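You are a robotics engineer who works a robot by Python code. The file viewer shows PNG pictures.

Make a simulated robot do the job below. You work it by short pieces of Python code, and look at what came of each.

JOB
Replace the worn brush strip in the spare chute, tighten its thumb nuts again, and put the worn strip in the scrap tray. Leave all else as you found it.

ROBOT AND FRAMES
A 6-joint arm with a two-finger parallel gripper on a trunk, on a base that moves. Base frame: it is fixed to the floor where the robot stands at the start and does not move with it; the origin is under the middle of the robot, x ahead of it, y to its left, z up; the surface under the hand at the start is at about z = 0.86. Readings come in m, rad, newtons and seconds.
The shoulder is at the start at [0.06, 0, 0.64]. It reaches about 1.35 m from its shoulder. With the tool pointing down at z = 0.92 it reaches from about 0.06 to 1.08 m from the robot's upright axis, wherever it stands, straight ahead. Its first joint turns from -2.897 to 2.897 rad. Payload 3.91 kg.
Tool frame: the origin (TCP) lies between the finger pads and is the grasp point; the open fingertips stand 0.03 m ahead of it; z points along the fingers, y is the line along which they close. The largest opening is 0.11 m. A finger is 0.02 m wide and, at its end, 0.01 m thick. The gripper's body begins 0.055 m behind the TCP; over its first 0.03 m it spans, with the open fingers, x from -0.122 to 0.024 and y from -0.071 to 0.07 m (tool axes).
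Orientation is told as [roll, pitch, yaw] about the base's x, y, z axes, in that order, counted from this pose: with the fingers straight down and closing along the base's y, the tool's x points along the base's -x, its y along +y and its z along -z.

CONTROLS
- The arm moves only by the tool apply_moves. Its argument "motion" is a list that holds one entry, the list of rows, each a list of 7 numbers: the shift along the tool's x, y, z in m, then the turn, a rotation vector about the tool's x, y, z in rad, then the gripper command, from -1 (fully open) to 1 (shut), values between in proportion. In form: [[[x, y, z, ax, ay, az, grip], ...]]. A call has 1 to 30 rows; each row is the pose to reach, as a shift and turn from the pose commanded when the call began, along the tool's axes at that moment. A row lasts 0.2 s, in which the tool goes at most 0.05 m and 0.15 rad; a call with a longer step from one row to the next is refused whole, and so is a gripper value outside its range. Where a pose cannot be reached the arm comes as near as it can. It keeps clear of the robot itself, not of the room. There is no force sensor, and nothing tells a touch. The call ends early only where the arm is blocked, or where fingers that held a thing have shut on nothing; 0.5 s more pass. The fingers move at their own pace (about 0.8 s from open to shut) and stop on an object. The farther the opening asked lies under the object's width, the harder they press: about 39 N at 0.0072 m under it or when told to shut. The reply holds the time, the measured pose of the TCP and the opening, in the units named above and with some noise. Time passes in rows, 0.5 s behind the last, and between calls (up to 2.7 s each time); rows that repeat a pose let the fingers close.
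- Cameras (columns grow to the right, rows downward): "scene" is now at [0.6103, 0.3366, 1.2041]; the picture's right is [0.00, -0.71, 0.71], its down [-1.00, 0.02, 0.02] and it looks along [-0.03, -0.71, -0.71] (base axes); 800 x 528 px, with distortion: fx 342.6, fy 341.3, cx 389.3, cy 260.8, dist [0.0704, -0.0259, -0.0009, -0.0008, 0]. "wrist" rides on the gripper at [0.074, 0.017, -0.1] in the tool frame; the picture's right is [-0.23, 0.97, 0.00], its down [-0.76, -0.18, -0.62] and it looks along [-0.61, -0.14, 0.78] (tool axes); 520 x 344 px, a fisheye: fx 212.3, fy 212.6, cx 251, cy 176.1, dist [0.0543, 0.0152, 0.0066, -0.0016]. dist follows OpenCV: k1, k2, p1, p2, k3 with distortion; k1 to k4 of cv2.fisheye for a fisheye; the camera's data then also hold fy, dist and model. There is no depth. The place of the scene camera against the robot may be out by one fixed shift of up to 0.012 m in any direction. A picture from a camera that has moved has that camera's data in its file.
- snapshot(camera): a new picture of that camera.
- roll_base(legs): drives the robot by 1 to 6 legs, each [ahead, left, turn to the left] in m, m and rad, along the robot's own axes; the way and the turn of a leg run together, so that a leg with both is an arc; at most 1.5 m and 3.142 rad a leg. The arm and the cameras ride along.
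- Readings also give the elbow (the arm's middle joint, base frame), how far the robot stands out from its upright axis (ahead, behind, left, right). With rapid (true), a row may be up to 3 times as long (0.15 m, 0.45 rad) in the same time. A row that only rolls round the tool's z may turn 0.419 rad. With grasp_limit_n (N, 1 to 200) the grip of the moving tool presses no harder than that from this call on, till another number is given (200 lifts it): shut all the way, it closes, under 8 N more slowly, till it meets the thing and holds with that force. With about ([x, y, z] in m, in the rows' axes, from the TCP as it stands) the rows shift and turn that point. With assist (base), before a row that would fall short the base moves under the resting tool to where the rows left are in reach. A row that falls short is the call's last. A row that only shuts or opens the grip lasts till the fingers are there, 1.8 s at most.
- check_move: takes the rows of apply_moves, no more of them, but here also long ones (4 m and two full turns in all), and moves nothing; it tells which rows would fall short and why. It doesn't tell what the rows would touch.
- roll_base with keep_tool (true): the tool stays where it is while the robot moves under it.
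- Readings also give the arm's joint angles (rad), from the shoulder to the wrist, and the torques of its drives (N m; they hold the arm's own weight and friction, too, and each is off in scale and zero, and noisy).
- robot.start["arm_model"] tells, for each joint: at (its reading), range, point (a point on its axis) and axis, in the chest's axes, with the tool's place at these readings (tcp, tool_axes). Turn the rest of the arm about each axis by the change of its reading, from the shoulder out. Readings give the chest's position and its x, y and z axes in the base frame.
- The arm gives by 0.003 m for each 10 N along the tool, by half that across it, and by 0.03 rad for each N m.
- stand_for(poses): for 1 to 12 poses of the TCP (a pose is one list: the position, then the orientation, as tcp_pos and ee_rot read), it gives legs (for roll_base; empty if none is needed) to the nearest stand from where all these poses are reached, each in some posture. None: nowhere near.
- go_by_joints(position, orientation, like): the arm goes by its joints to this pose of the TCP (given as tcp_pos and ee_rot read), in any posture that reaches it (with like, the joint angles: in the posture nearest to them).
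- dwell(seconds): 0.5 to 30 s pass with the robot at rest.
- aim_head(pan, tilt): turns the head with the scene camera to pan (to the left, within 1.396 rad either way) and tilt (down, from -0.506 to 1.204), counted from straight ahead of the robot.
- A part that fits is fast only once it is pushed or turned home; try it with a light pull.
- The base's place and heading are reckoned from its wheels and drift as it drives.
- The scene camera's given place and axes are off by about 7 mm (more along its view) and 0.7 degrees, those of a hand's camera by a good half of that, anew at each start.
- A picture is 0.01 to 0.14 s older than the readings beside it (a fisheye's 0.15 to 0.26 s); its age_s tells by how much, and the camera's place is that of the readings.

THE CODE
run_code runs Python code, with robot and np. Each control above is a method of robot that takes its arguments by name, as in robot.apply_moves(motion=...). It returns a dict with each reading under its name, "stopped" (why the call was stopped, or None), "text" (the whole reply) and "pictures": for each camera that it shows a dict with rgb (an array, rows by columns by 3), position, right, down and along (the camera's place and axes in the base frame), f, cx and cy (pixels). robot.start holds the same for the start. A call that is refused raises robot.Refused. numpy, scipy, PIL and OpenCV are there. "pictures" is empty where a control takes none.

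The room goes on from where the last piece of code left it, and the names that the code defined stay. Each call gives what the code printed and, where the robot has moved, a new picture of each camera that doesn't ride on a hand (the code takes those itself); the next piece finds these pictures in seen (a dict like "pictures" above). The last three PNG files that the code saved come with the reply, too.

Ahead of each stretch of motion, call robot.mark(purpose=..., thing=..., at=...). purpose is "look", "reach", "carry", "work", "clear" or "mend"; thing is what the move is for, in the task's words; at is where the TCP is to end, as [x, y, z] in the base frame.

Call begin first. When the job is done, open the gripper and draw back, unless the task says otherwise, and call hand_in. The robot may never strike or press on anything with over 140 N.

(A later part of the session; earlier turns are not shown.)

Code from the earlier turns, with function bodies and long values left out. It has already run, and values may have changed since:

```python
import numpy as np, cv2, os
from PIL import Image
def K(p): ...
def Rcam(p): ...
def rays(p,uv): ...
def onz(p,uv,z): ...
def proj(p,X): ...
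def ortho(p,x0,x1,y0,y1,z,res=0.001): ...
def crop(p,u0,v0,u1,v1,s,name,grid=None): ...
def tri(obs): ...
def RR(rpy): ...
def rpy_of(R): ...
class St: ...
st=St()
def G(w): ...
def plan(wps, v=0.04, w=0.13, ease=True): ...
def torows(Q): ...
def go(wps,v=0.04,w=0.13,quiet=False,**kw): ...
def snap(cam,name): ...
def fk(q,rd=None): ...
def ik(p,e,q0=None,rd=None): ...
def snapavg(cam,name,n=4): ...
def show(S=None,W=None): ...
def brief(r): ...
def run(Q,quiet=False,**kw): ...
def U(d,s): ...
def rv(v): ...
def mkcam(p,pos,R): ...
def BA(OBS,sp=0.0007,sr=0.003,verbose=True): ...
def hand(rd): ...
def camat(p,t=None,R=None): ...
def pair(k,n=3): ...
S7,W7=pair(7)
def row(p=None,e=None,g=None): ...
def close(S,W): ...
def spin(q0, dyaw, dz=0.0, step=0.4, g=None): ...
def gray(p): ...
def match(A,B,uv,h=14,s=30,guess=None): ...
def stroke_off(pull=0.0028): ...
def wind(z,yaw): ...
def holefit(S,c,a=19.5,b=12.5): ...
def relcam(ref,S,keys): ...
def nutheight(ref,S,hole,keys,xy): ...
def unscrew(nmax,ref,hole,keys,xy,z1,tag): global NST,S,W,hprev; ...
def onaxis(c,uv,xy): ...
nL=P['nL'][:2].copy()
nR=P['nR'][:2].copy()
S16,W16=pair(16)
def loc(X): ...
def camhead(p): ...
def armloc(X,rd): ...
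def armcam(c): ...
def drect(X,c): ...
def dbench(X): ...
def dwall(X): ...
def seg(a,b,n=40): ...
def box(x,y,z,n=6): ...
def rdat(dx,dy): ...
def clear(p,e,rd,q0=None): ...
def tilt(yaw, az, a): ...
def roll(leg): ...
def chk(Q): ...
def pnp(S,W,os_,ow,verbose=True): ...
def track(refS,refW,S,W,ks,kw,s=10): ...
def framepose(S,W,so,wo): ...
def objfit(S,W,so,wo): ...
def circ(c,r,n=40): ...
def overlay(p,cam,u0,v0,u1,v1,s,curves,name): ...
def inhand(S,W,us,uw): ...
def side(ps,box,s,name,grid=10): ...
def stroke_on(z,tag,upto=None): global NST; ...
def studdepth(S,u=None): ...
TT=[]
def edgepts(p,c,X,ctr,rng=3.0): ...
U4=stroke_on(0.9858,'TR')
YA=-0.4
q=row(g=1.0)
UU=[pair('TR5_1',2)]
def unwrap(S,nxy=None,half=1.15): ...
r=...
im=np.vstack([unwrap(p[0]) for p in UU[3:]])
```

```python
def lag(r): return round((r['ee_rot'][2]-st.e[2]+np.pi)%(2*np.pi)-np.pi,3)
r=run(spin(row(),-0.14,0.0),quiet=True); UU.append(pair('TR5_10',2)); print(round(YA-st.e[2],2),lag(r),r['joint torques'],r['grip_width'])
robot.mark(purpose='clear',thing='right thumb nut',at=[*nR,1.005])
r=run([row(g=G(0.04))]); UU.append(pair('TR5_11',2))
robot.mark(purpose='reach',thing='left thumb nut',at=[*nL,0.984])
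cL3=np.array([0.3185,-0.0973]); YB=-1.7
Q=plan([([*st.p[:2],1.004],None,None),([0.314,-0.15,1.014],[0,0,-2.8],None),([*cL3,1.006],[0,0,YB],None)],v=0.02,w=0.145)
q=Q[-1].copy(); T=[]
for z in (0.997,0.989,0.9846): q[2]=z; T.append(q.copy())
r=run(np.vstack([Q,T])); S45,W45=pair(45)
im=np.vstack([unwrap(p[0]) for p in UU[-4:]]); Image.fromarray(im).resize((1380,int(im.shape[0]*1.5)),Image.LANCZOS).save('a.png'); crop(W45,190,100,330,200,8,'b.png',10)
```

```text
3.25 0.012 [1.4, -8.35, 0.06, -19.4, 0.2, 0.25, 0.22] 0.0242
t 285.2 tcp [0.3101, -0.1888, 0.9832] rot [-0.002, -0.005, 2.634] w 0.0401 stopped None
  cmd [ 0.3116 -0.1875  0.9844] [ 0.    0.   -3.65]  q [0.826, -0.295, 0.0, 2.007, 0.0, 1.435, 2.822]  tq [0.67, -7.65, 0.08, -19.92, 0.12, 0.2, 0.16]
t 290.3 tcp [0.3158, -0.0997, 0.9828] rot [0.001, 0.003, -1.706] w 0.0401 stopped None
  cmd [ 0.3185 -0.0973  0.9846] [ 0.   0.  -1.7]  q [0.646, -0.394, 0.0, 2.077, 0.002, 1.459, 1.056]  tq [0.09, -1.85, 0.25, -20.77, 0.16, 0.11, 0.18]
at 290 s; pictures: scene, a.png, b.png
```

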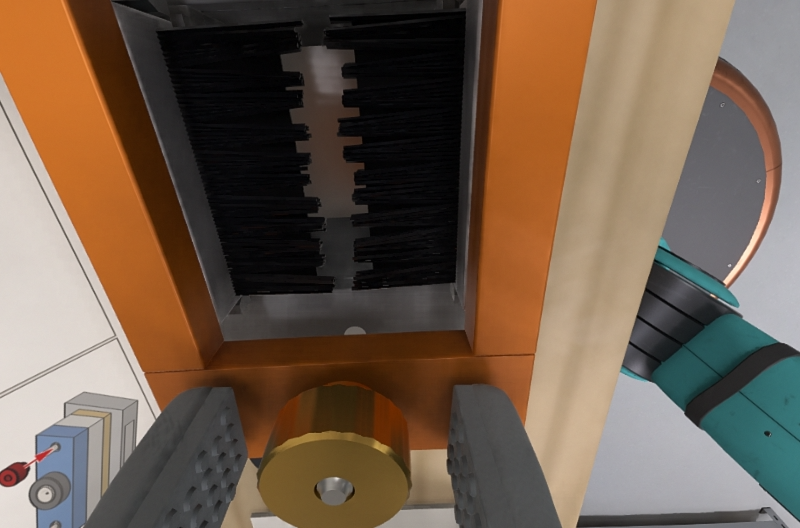

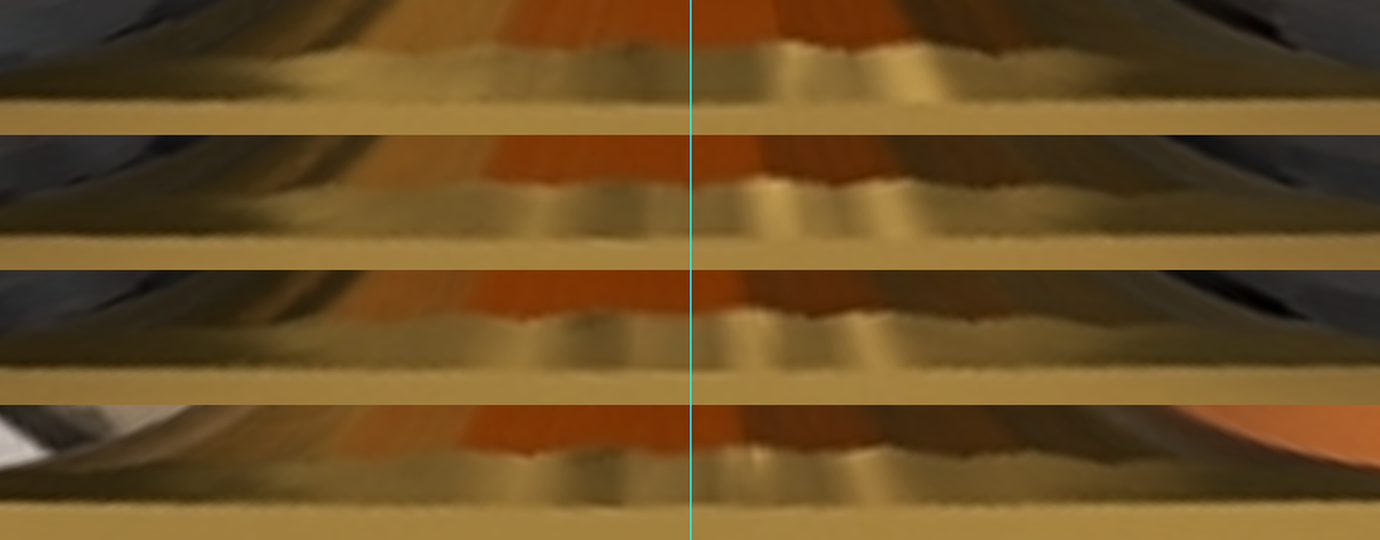

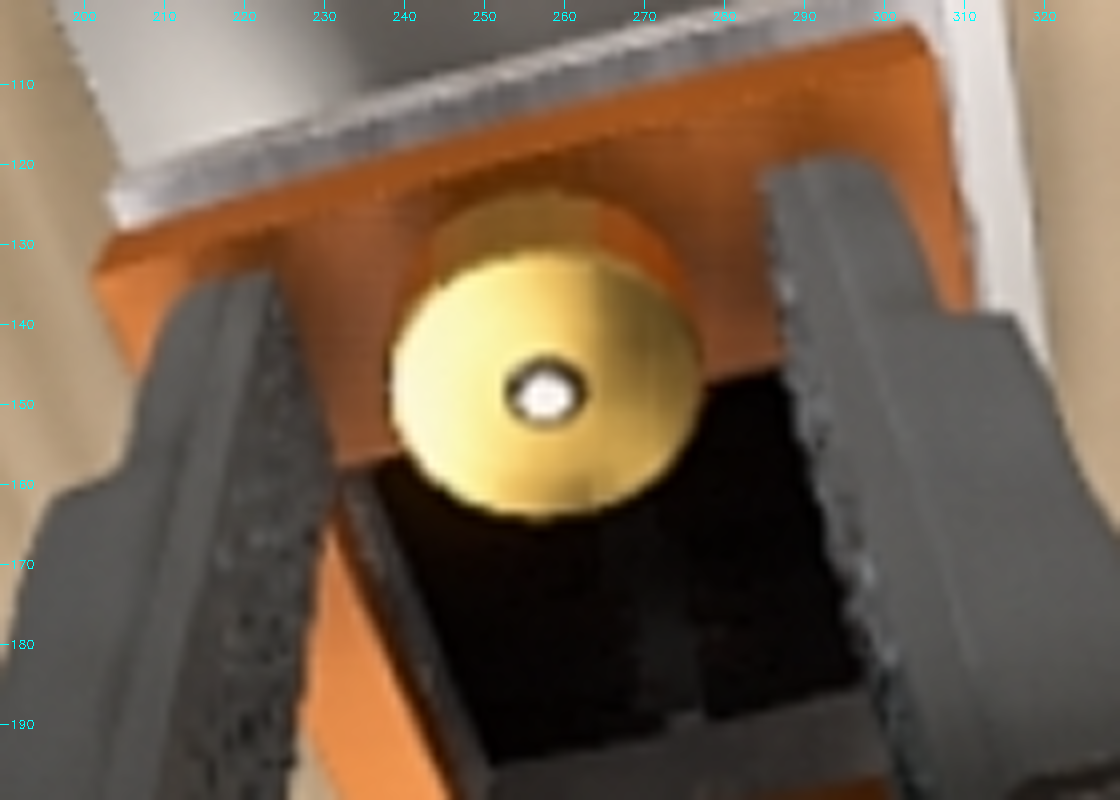

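```python
robot.mark(purpose='work',thing='left thumb nut',at=[*nL,0.984])
q=row(p=st.p+[0.0003,0,0],g=1.0); VV=[(S45,W45)]
r=run([q,q]); VV.append(pair('TL6_0',2))
for i,a in enumerate((0.42,0.42,0.17,0.17,0.17)):
    r=run(spin(row(),-a,0.0,0.2),quiet=True); VV.append(pair('TL6_%d'%(i+1),2))
    print(round(YB-st.e[2],2),'yaw lag',lag(r),'tq',r['joint torques'],'w',r['grip_width'])
    if r['joint torques'][6]>0.55: break
im=np.vstack([unwrap(p[0]) for p in VV]); Image.fromarray(im).resize((1380,int(im.shape[0]*1.5)),Image.LANCZOS).save('a.png')
```

```text
t 291.1 tcp [0.3153, -0.0969, 0.9835] rot [0.001, 0.003, -1.706] w 0.0244 stopped None
  cmd [ 0.3188 -0.0973  0.9846] [ 0.   0.  -1.7]  q [0.644, -0.393, 0.0, 2.077, 0.002, 1.459, 1.058]  tq [1.07, -2.05, 0.34, -20.53, 0.31, 0.08, 0.07]
0.42 yaw lag 0.002 tq [1.04, -0.8, 0.47, -21.43, -0.41, -0.17, 0.24] w 0.0244
0.84 yaw lag 0.001 tq [-0.47, 0.26, 0.03, -20.69, 0.33, -0.51, 0.22] w 0.0244
1.01 yaw lag -0.003 tq [0.49, -0.62, -0.31, -20.89, 0.23, -0.43, 0.35] w 0.0243
1.18 yaw lag 0.004 tq [-0.18, -1.71, -0.12, -20.25, -0.09, -0.64, 0.28] w 0.0243
1.35 yaw lag 0.003 tq [0.58, -2.19, 0.53, -21.24, 0.08, -0.07, 0.37] w 0.0243
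at 296 s; pictures: scene, a.png
```

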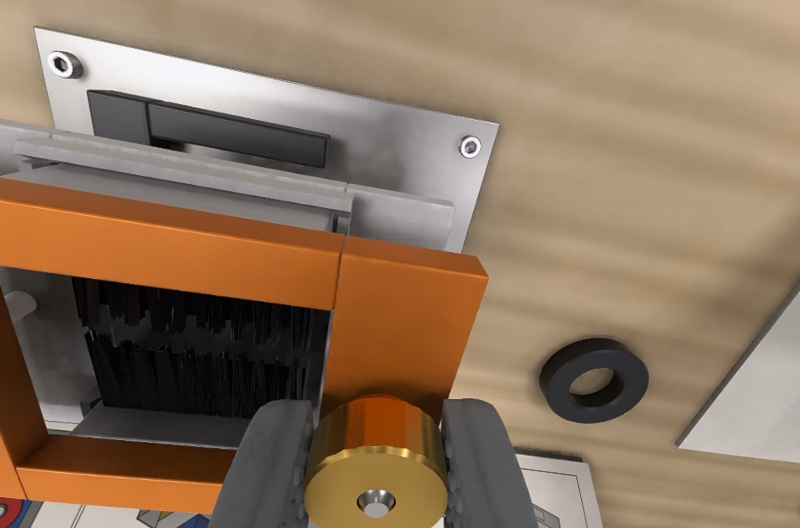

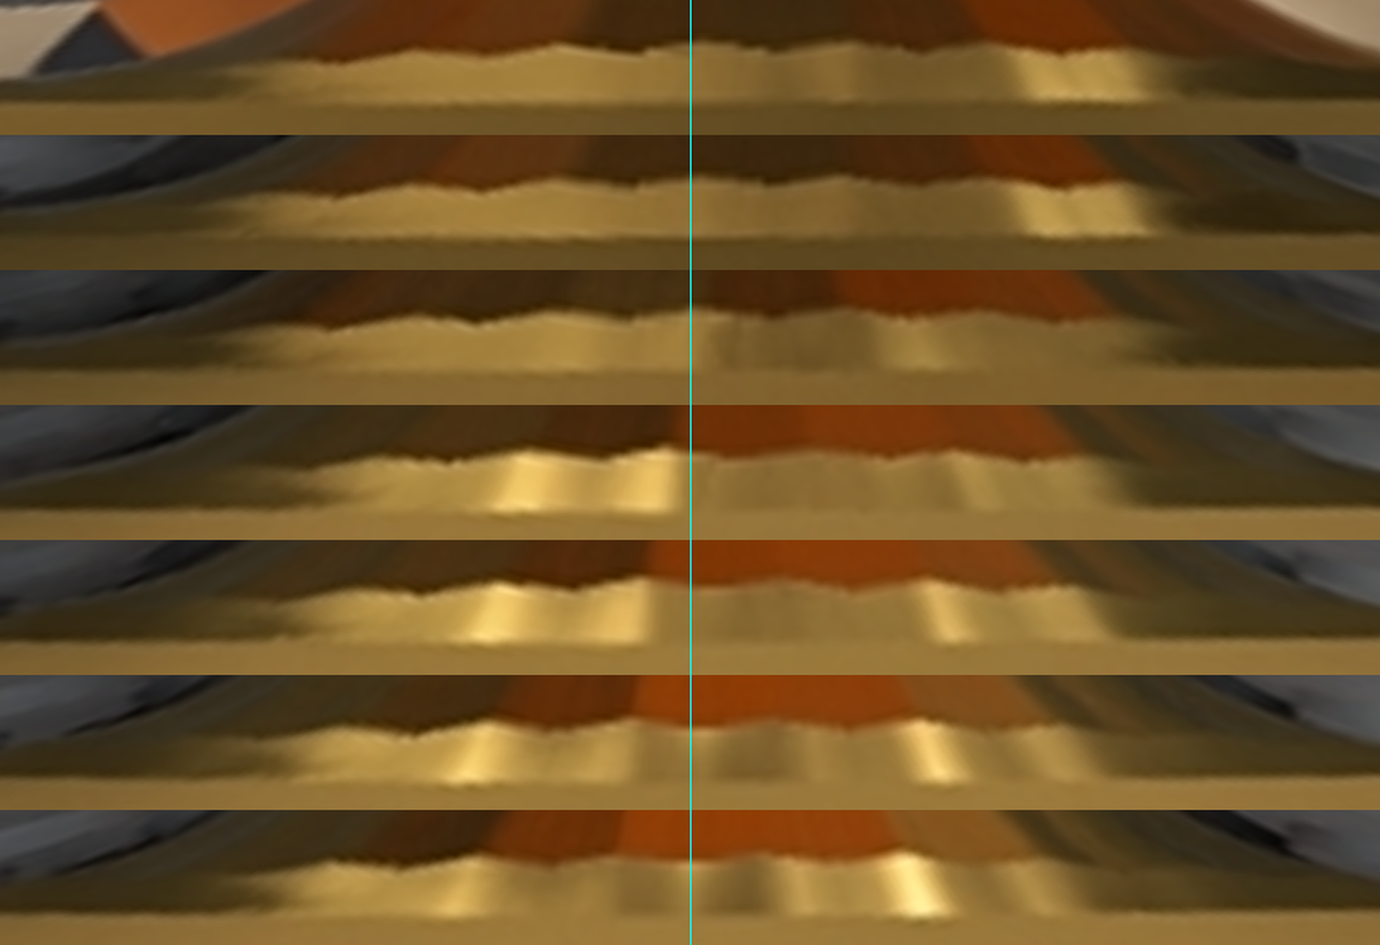

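```python
for i,a in enumerate((0.15,0.15,0.15)):
    r=run(spin(row(),-a,0.0,0.2),quiet=True); VV.append(pair('TL7_%d'%(i+1),2))
    print(round(YB-st.e[2],2),'yaw lag',lag(r),'tq',r['joint torques'],'w',r['grip_width'])
    if r['joint torques'][6]>0.7: break
im=np.vstack([unwrap(p[0]) for p in VV[-5:]]); Image.fromarray(im).resize((1380,int(im.shape[0]*1.5)),Image.LANCZOS).save('a.png')
side([S7,VV[-3][0],VV[-1][0]],(358,470,418,520),9,'b.png'); show(VV[-1][0])
```

```text
1.5 yaw lag 0.008 tq [0.75, -2.11, 0.78, -19.62, 0.17, 0.08, 0.45] w 0.0243
1.65 yaw lag 0.011 tq [2.07, -1.21, -0.58, -20.21, -0.42, -0.12, 0.7] w 0.0244
1.8 yaw lag 0.012 tq [0.29, -1.35, -0.62, -20.35, 0.3, 0.25, 0.54] w 0.0247
at 299 s; pictures: scene, a.png, b.png, s1.png
```

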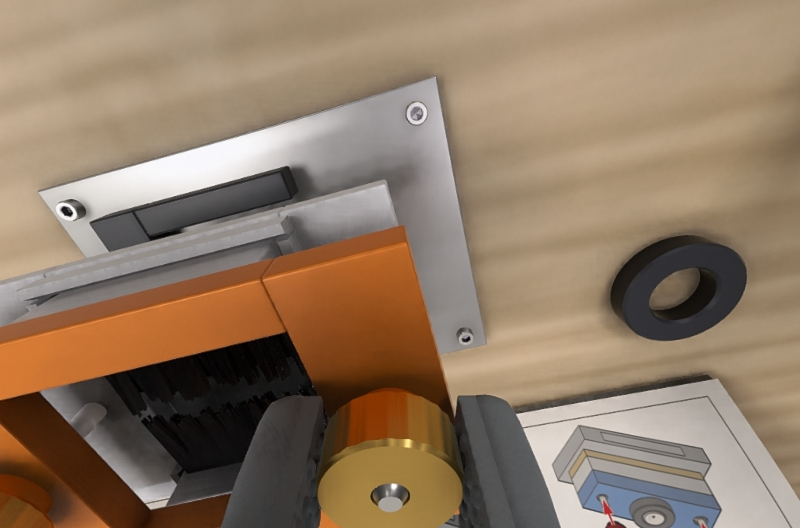

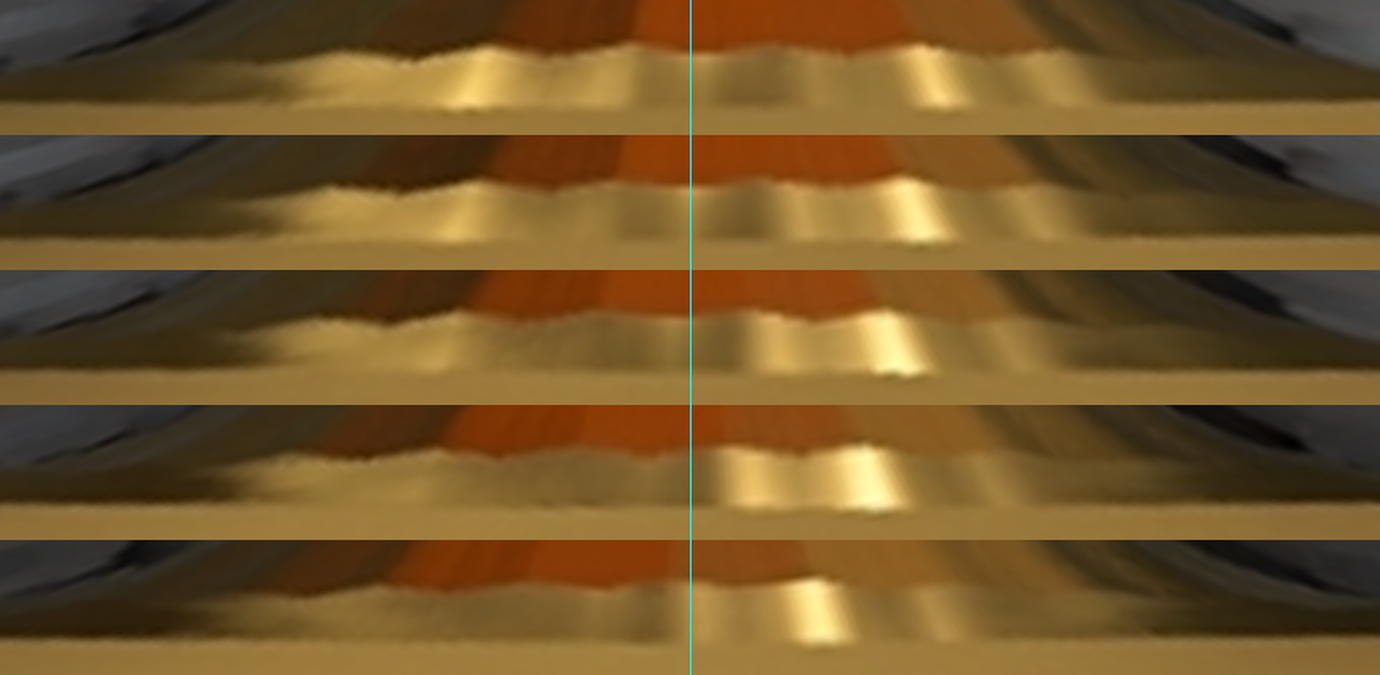

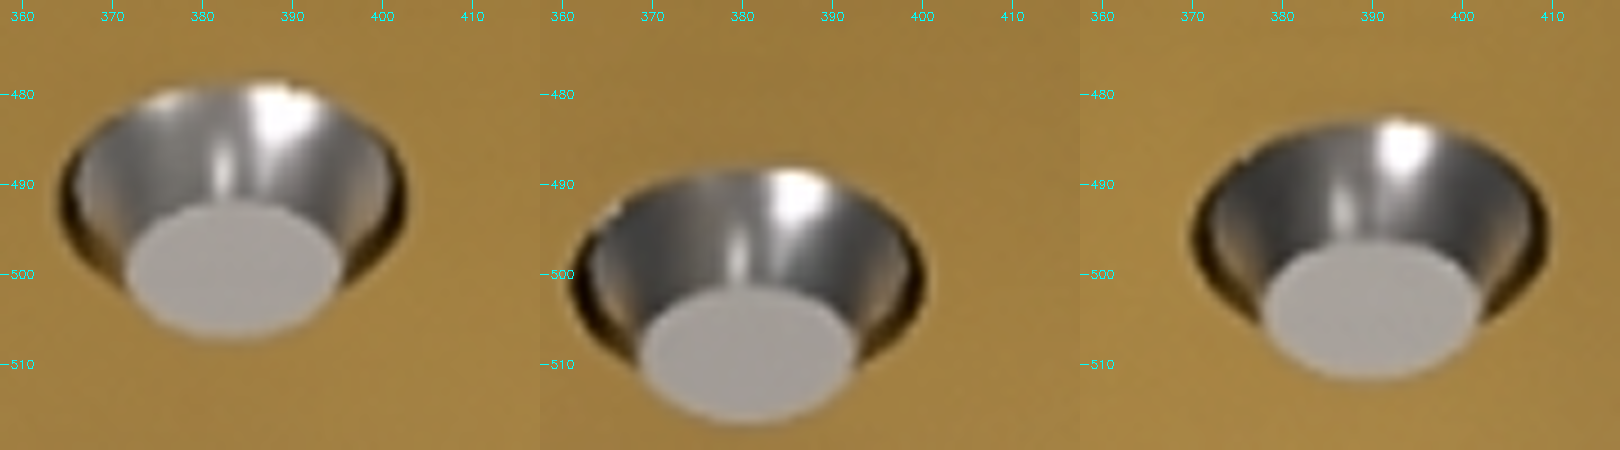

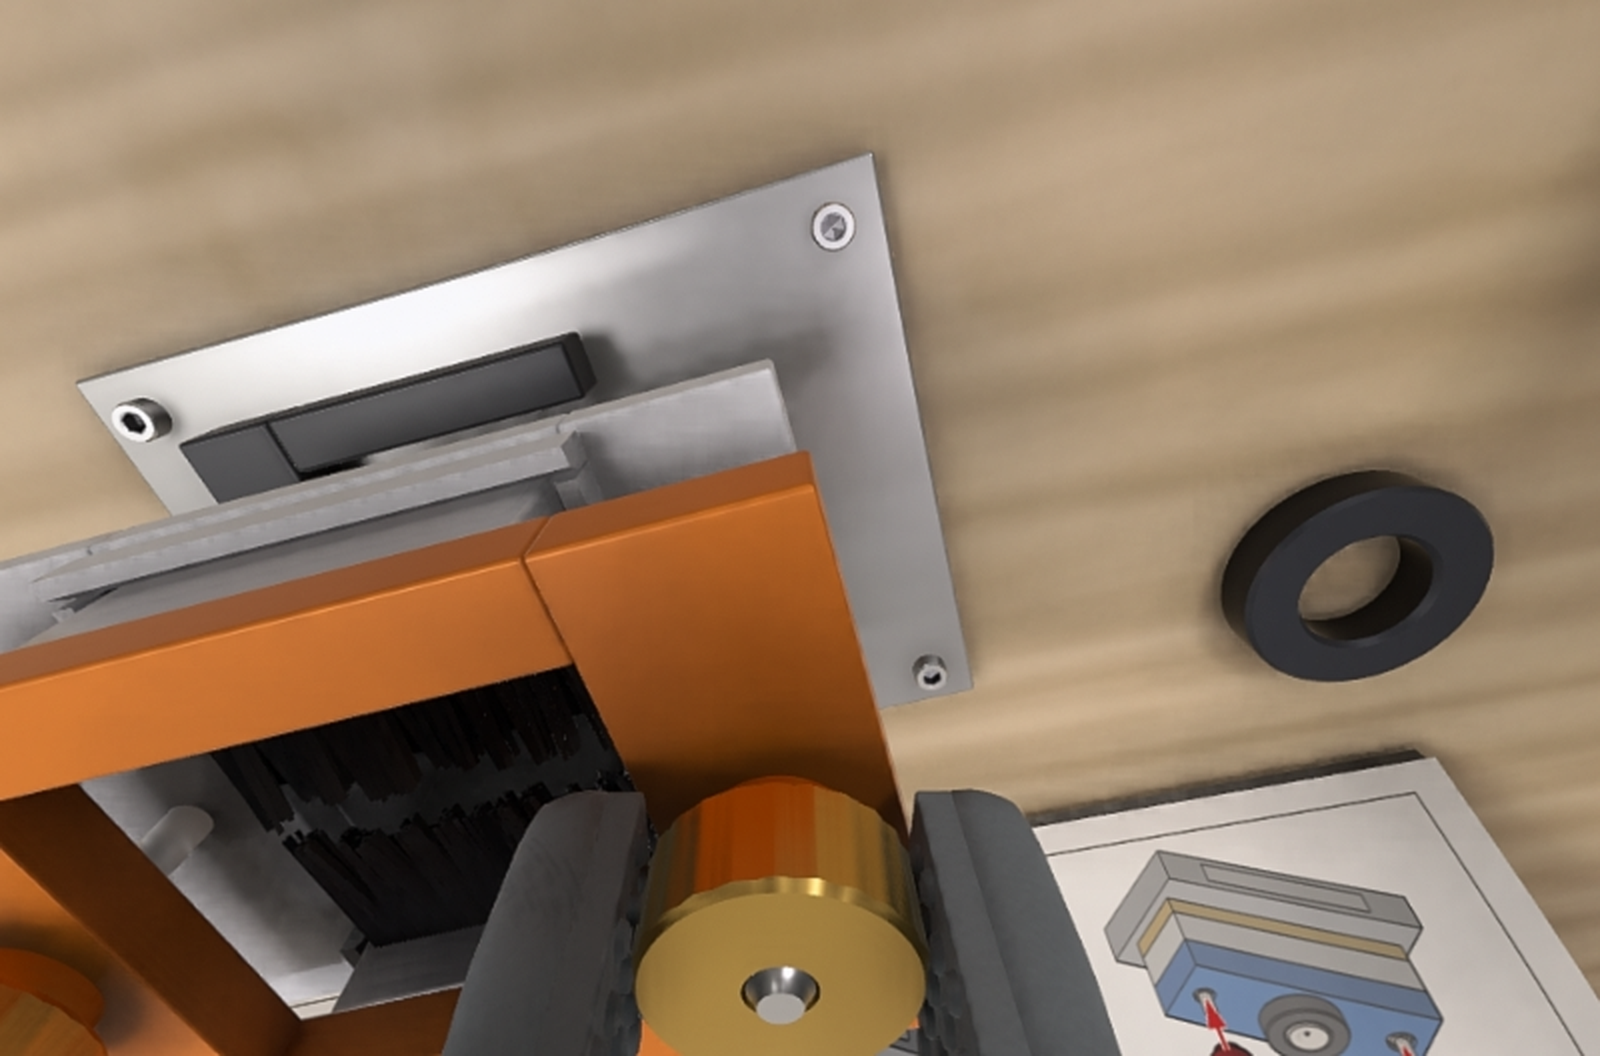

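```python
robot.mark(purpose='clear',thing='left thumb nut',at=[*nL,1.005])
r=run([row(g=G(0.04))]); VV.append(pair('TL8',3))
robot.mark(purpose='reach',thing='right thumb nut',at=[*nR,0.984])
cR3=np.array([0.3114,-0.1876]); YC=-2.65
Q=plan([([*st.p[:2],1.004],None,None),([0.315,-0.142,1.014],[0,0,-3.1],None),([*cR3,1.006],[0,0,YC],None)],v=0.02,w=0.145)
q=Q[-1].copy(); T=[]
for z in (0.997,0.989,0.9846): q[2]=z; T.append(q.copy())
r=run(np.vstack([Q,T])); XX=[pair(46)]
robot.mark(purpose='work',thing='right thumb nut',at=[*nR,0.984])
q=row(g=1.0); r=run(np.vstack([q,spin(q,-0.17)])); XX.append(pair('TR6_0',2))
for i,a in enumerate((0.17,0.17)):
    r=run(spin(row(),-a,0.0,0.2),quiet=True); XX.append(pair('TR6_%d'%(i+1),2))
    print(round(YC-st.e[2],2),'yaw lag',lag(r),'tq',r['joint torques'],'w',r['grip_width'])
    if r['joint torques'][6]>0.8: break
im=np.vstack([unwrap(p[0]) for p in VV[-2:]+XX]); Image.fromarray(im).resize((1380,int(im.shape[0]*1.5)),Image.LANCZOS).save('a.png')
```

```text
t 299.9 tcp [0.3158, -0.0967, 0.9834] rot [0.0, -0.004, 2.777] w 0.0397 stopped None
  cmd [ 0.3188 -0.0973  0.9846] [ 0.   0.  -3.5]  q [0.642, -0.391, 0.0, 2.075, -0.002, 1.461, 2.862]  tq [0.48, -1.01, -0.01, -20.39, 0.27, 0.19, 0.11]
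t 302.8 tcp [0.3086, -0.1893, 0.9826] rot [-0.007, -0.001, -2.658] w 0.0397 stopped None
  cmd [ 0.3114 -0.1876  0.9846] [ 0.    0.   -2.65]  q [0.829, -0.293, 0.0, 2.005, 0.002, 1.433, 1.826]  tq [1.09, -8.73, 0.32, -18.79, 0.16, -0.03, 0.07]
t 304.2 tcp [0.3087, -0.1894, 0.983] rot [-0.004, -0.003, -2.81] w 0.0251 stopped None
  cmd [ 0.3114 -0.1876  0.9846] [ 0.    0.   -2.82]  q [0.826, -0.295, 0.0, 2.007, -0.002, 1.433, 1.984]  tq [1.18, -6.46, 0.32, -21.03, 0.17, -0.7, 0.29]
0.34 yaw lag 0.004 tq [1.73, -5.26, -0.1, -20.98, -0.33, -1.05, 0.19] w 0.0244
0.51 yaw lag 0.009 tq [0.63, -6.47, -0.26, -22.31, -0.13, -1.21, 0.61] w 0.0245
at 306 s; pictures: scene, a.png
```

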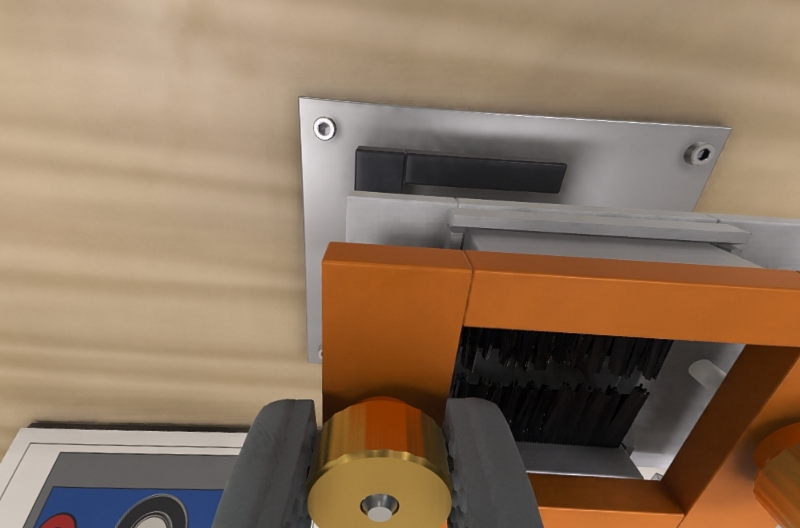

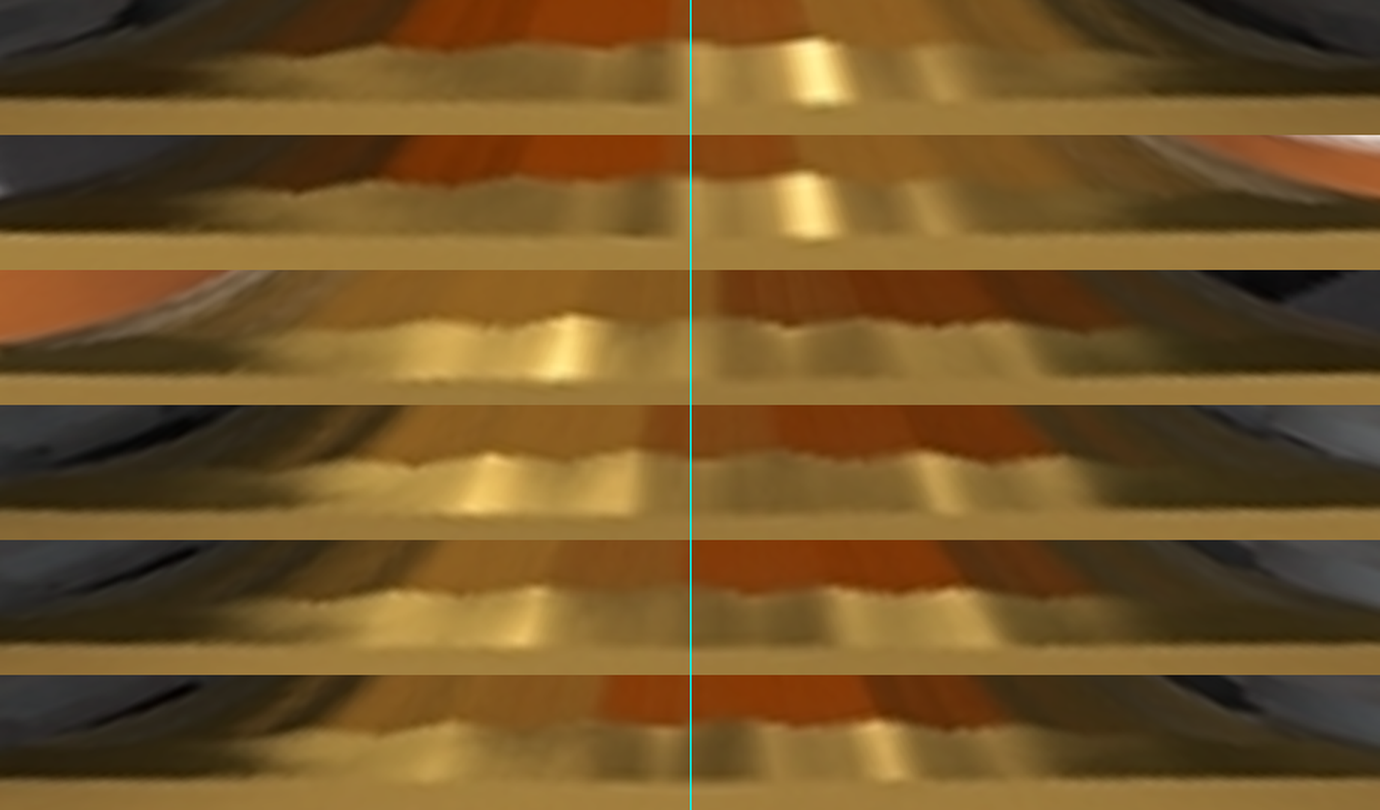

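```python
robot.mark(purpose='clear',thing='spare chute',at=[0.30,-0.15,1.12])
r=run([row(g=G(0.045))])
r=go([([*st.p[:2],1.02],None,None),([0.30,-0.15,1.12],None,-1.0)],v=0.03)
S47,W47=pair(47); show(S47,W47); crop(S47,250,100,530,330,5,'a.png')
```

```text
t 306.8 tcp [0.3074, -0.1901, 0.9822] rot [-0.002, -0.001, 3.123] w 0.0455 stopped None
  cmd [ 0.3114 -0.1876  0.9846] [ 0.    0.   -3.16]  q [0.829, -0.295, 0.0, 2.007, 0.002, 1.431, 2.327]  tq [0.47, -7.5, 0.62, -19.74, 0.06, 0.12, -0.13]
t 308.5 tcp [0.2963, -0.152, 1.1195] rot [0.001, -0.004, 3.12] w 0.1099 stopped None
  cmd [ 0.3  -0.15  1.12] [ 0.    0.   -3.16]  q [0.784, -0.337, 0.0, 1.789, -0.003, 1.693, 2.375]  tq [0.84, -5.01, 0.18, -19.69, 0.1, 0.17, 0.18]
at 309 s; pictures: scene, s1.png, w1.png, a.png
```

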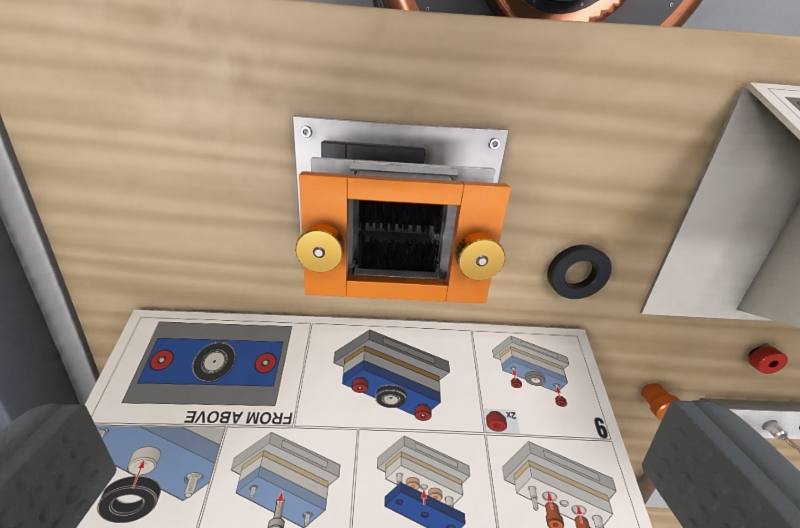

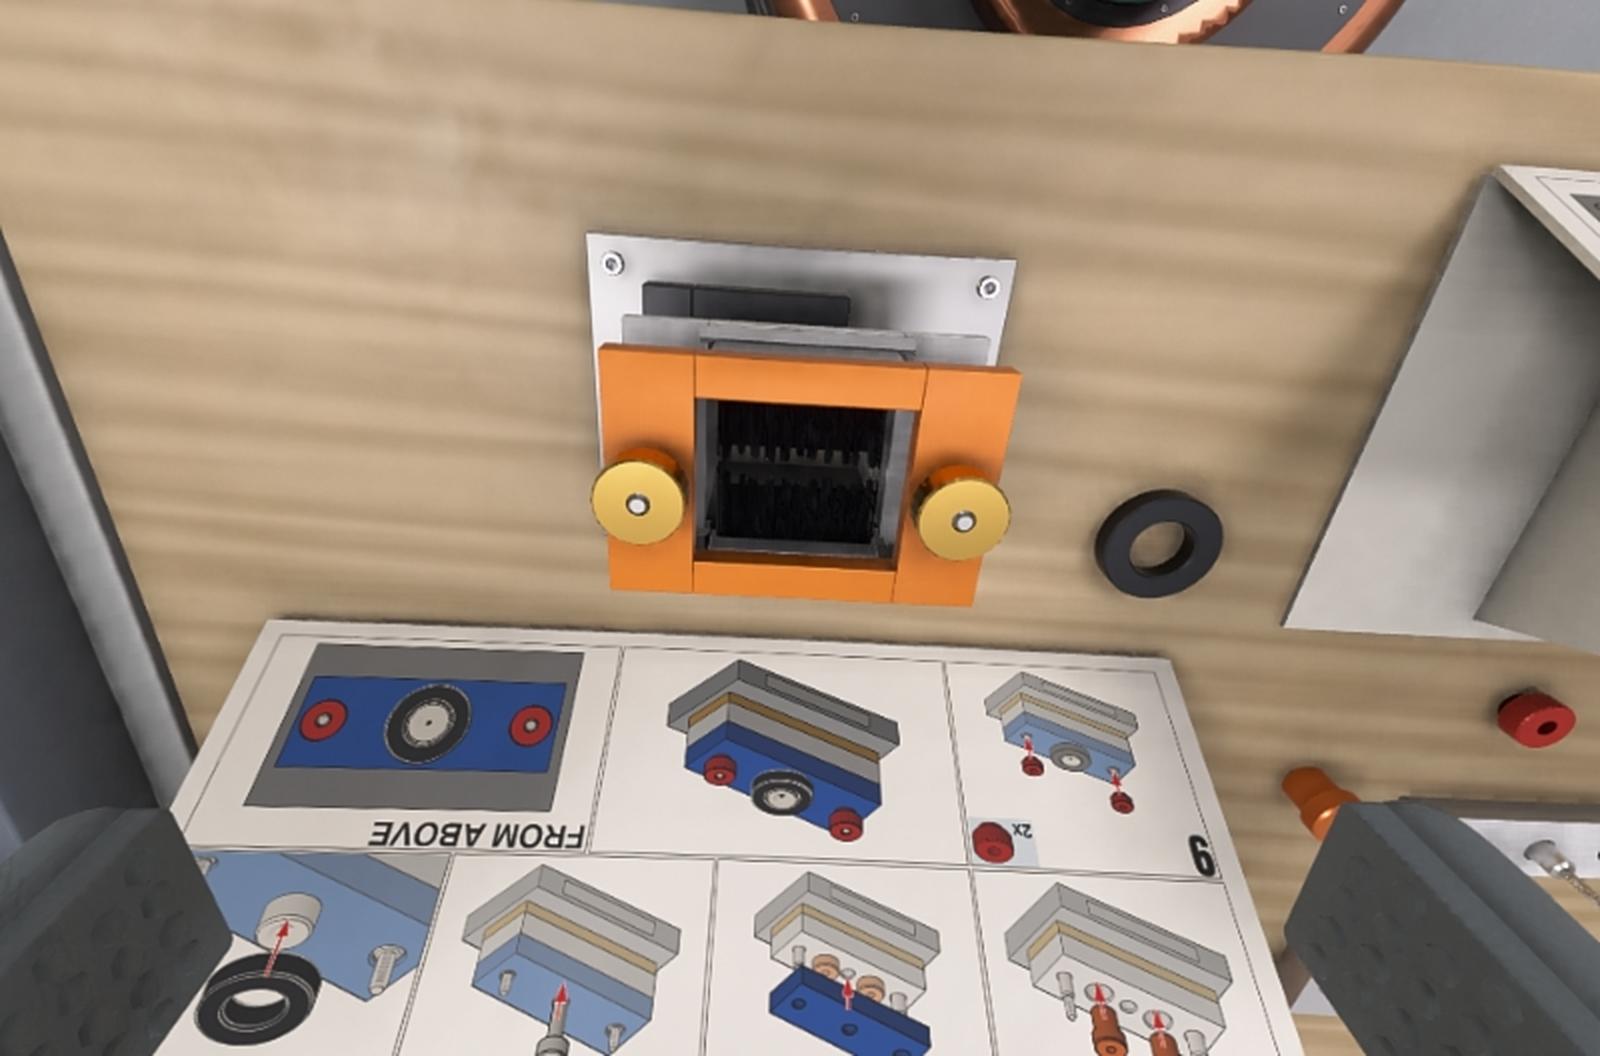

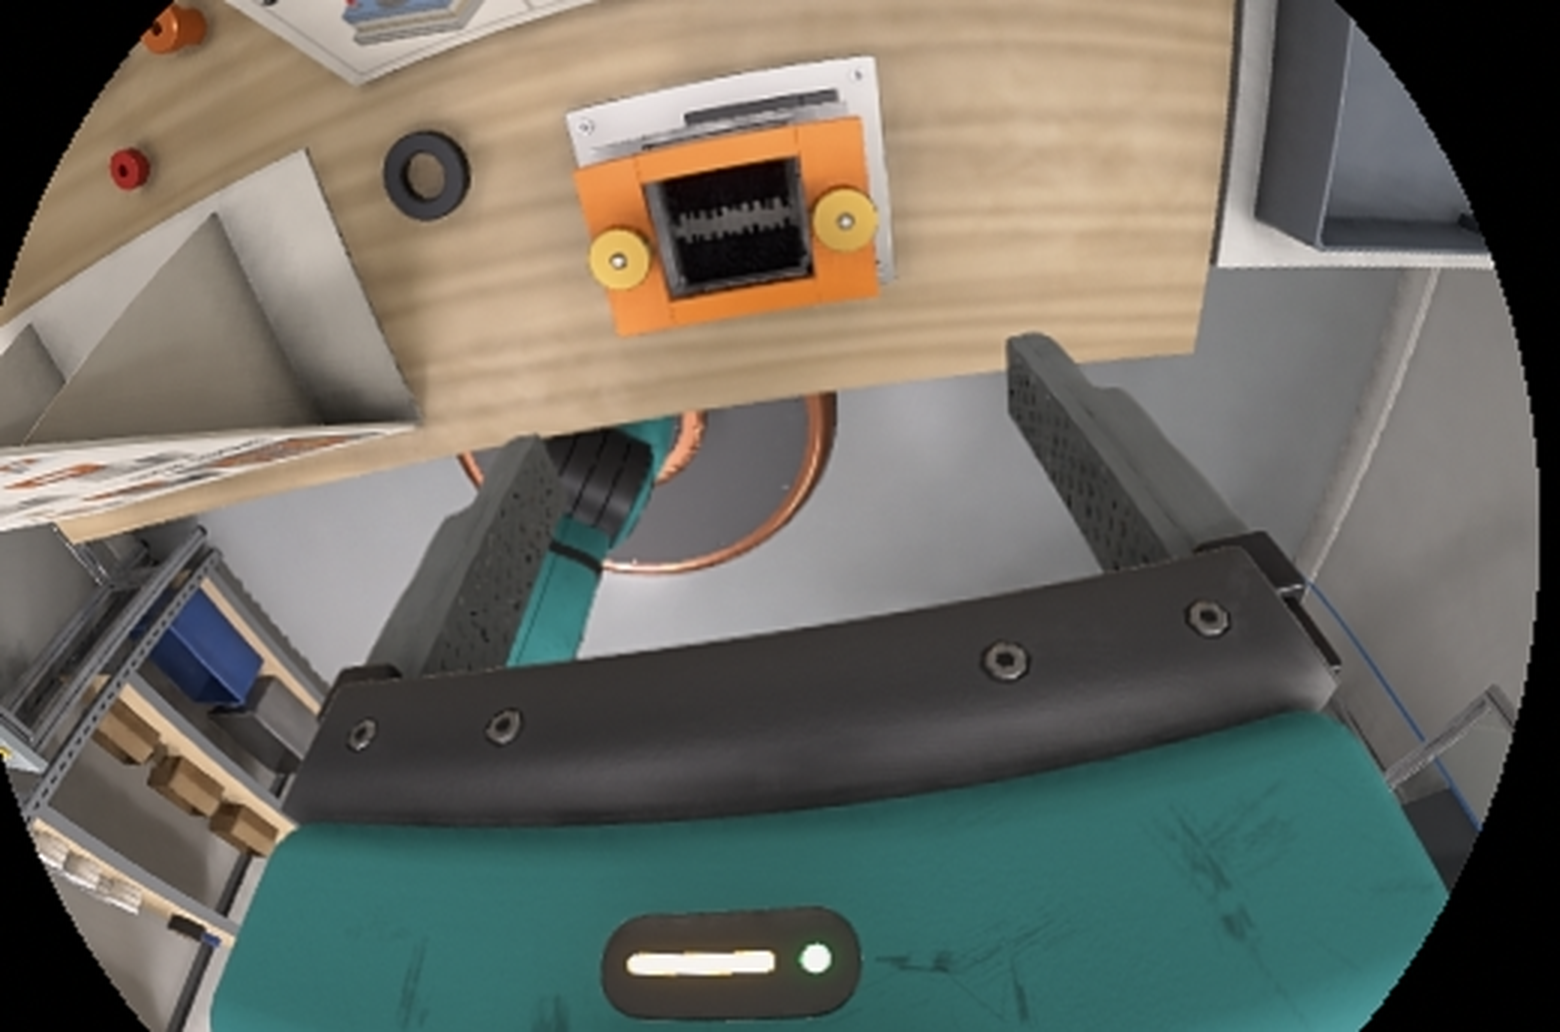

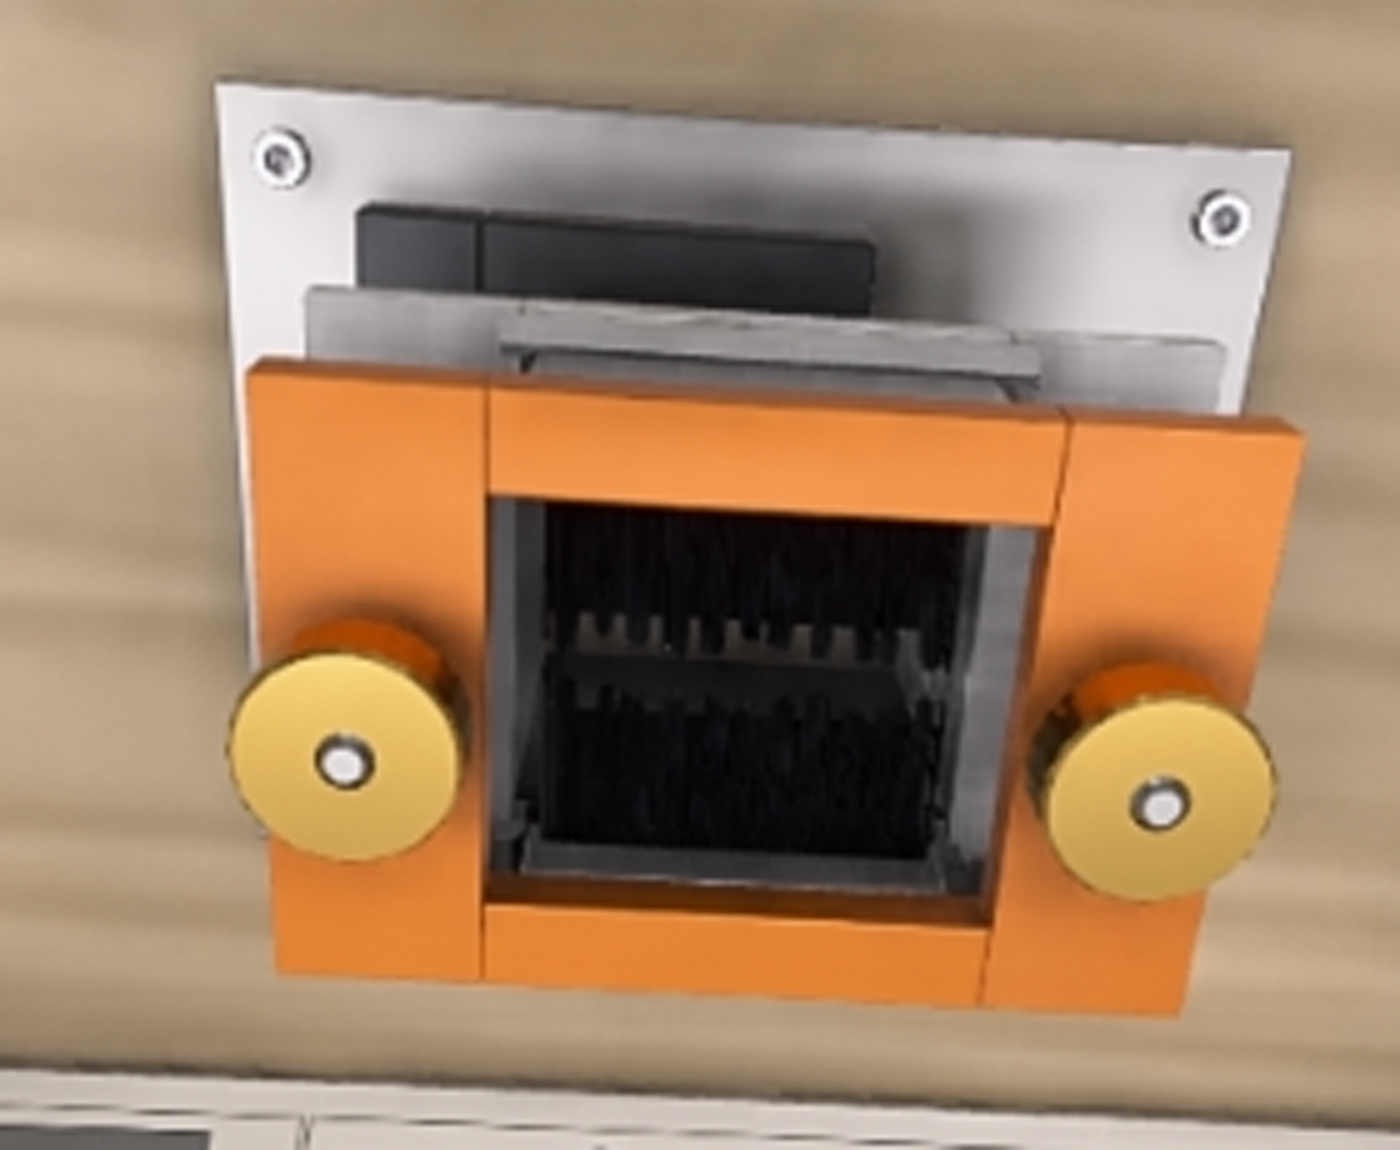

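Request:
hand_in()

```text
Handed in.
```

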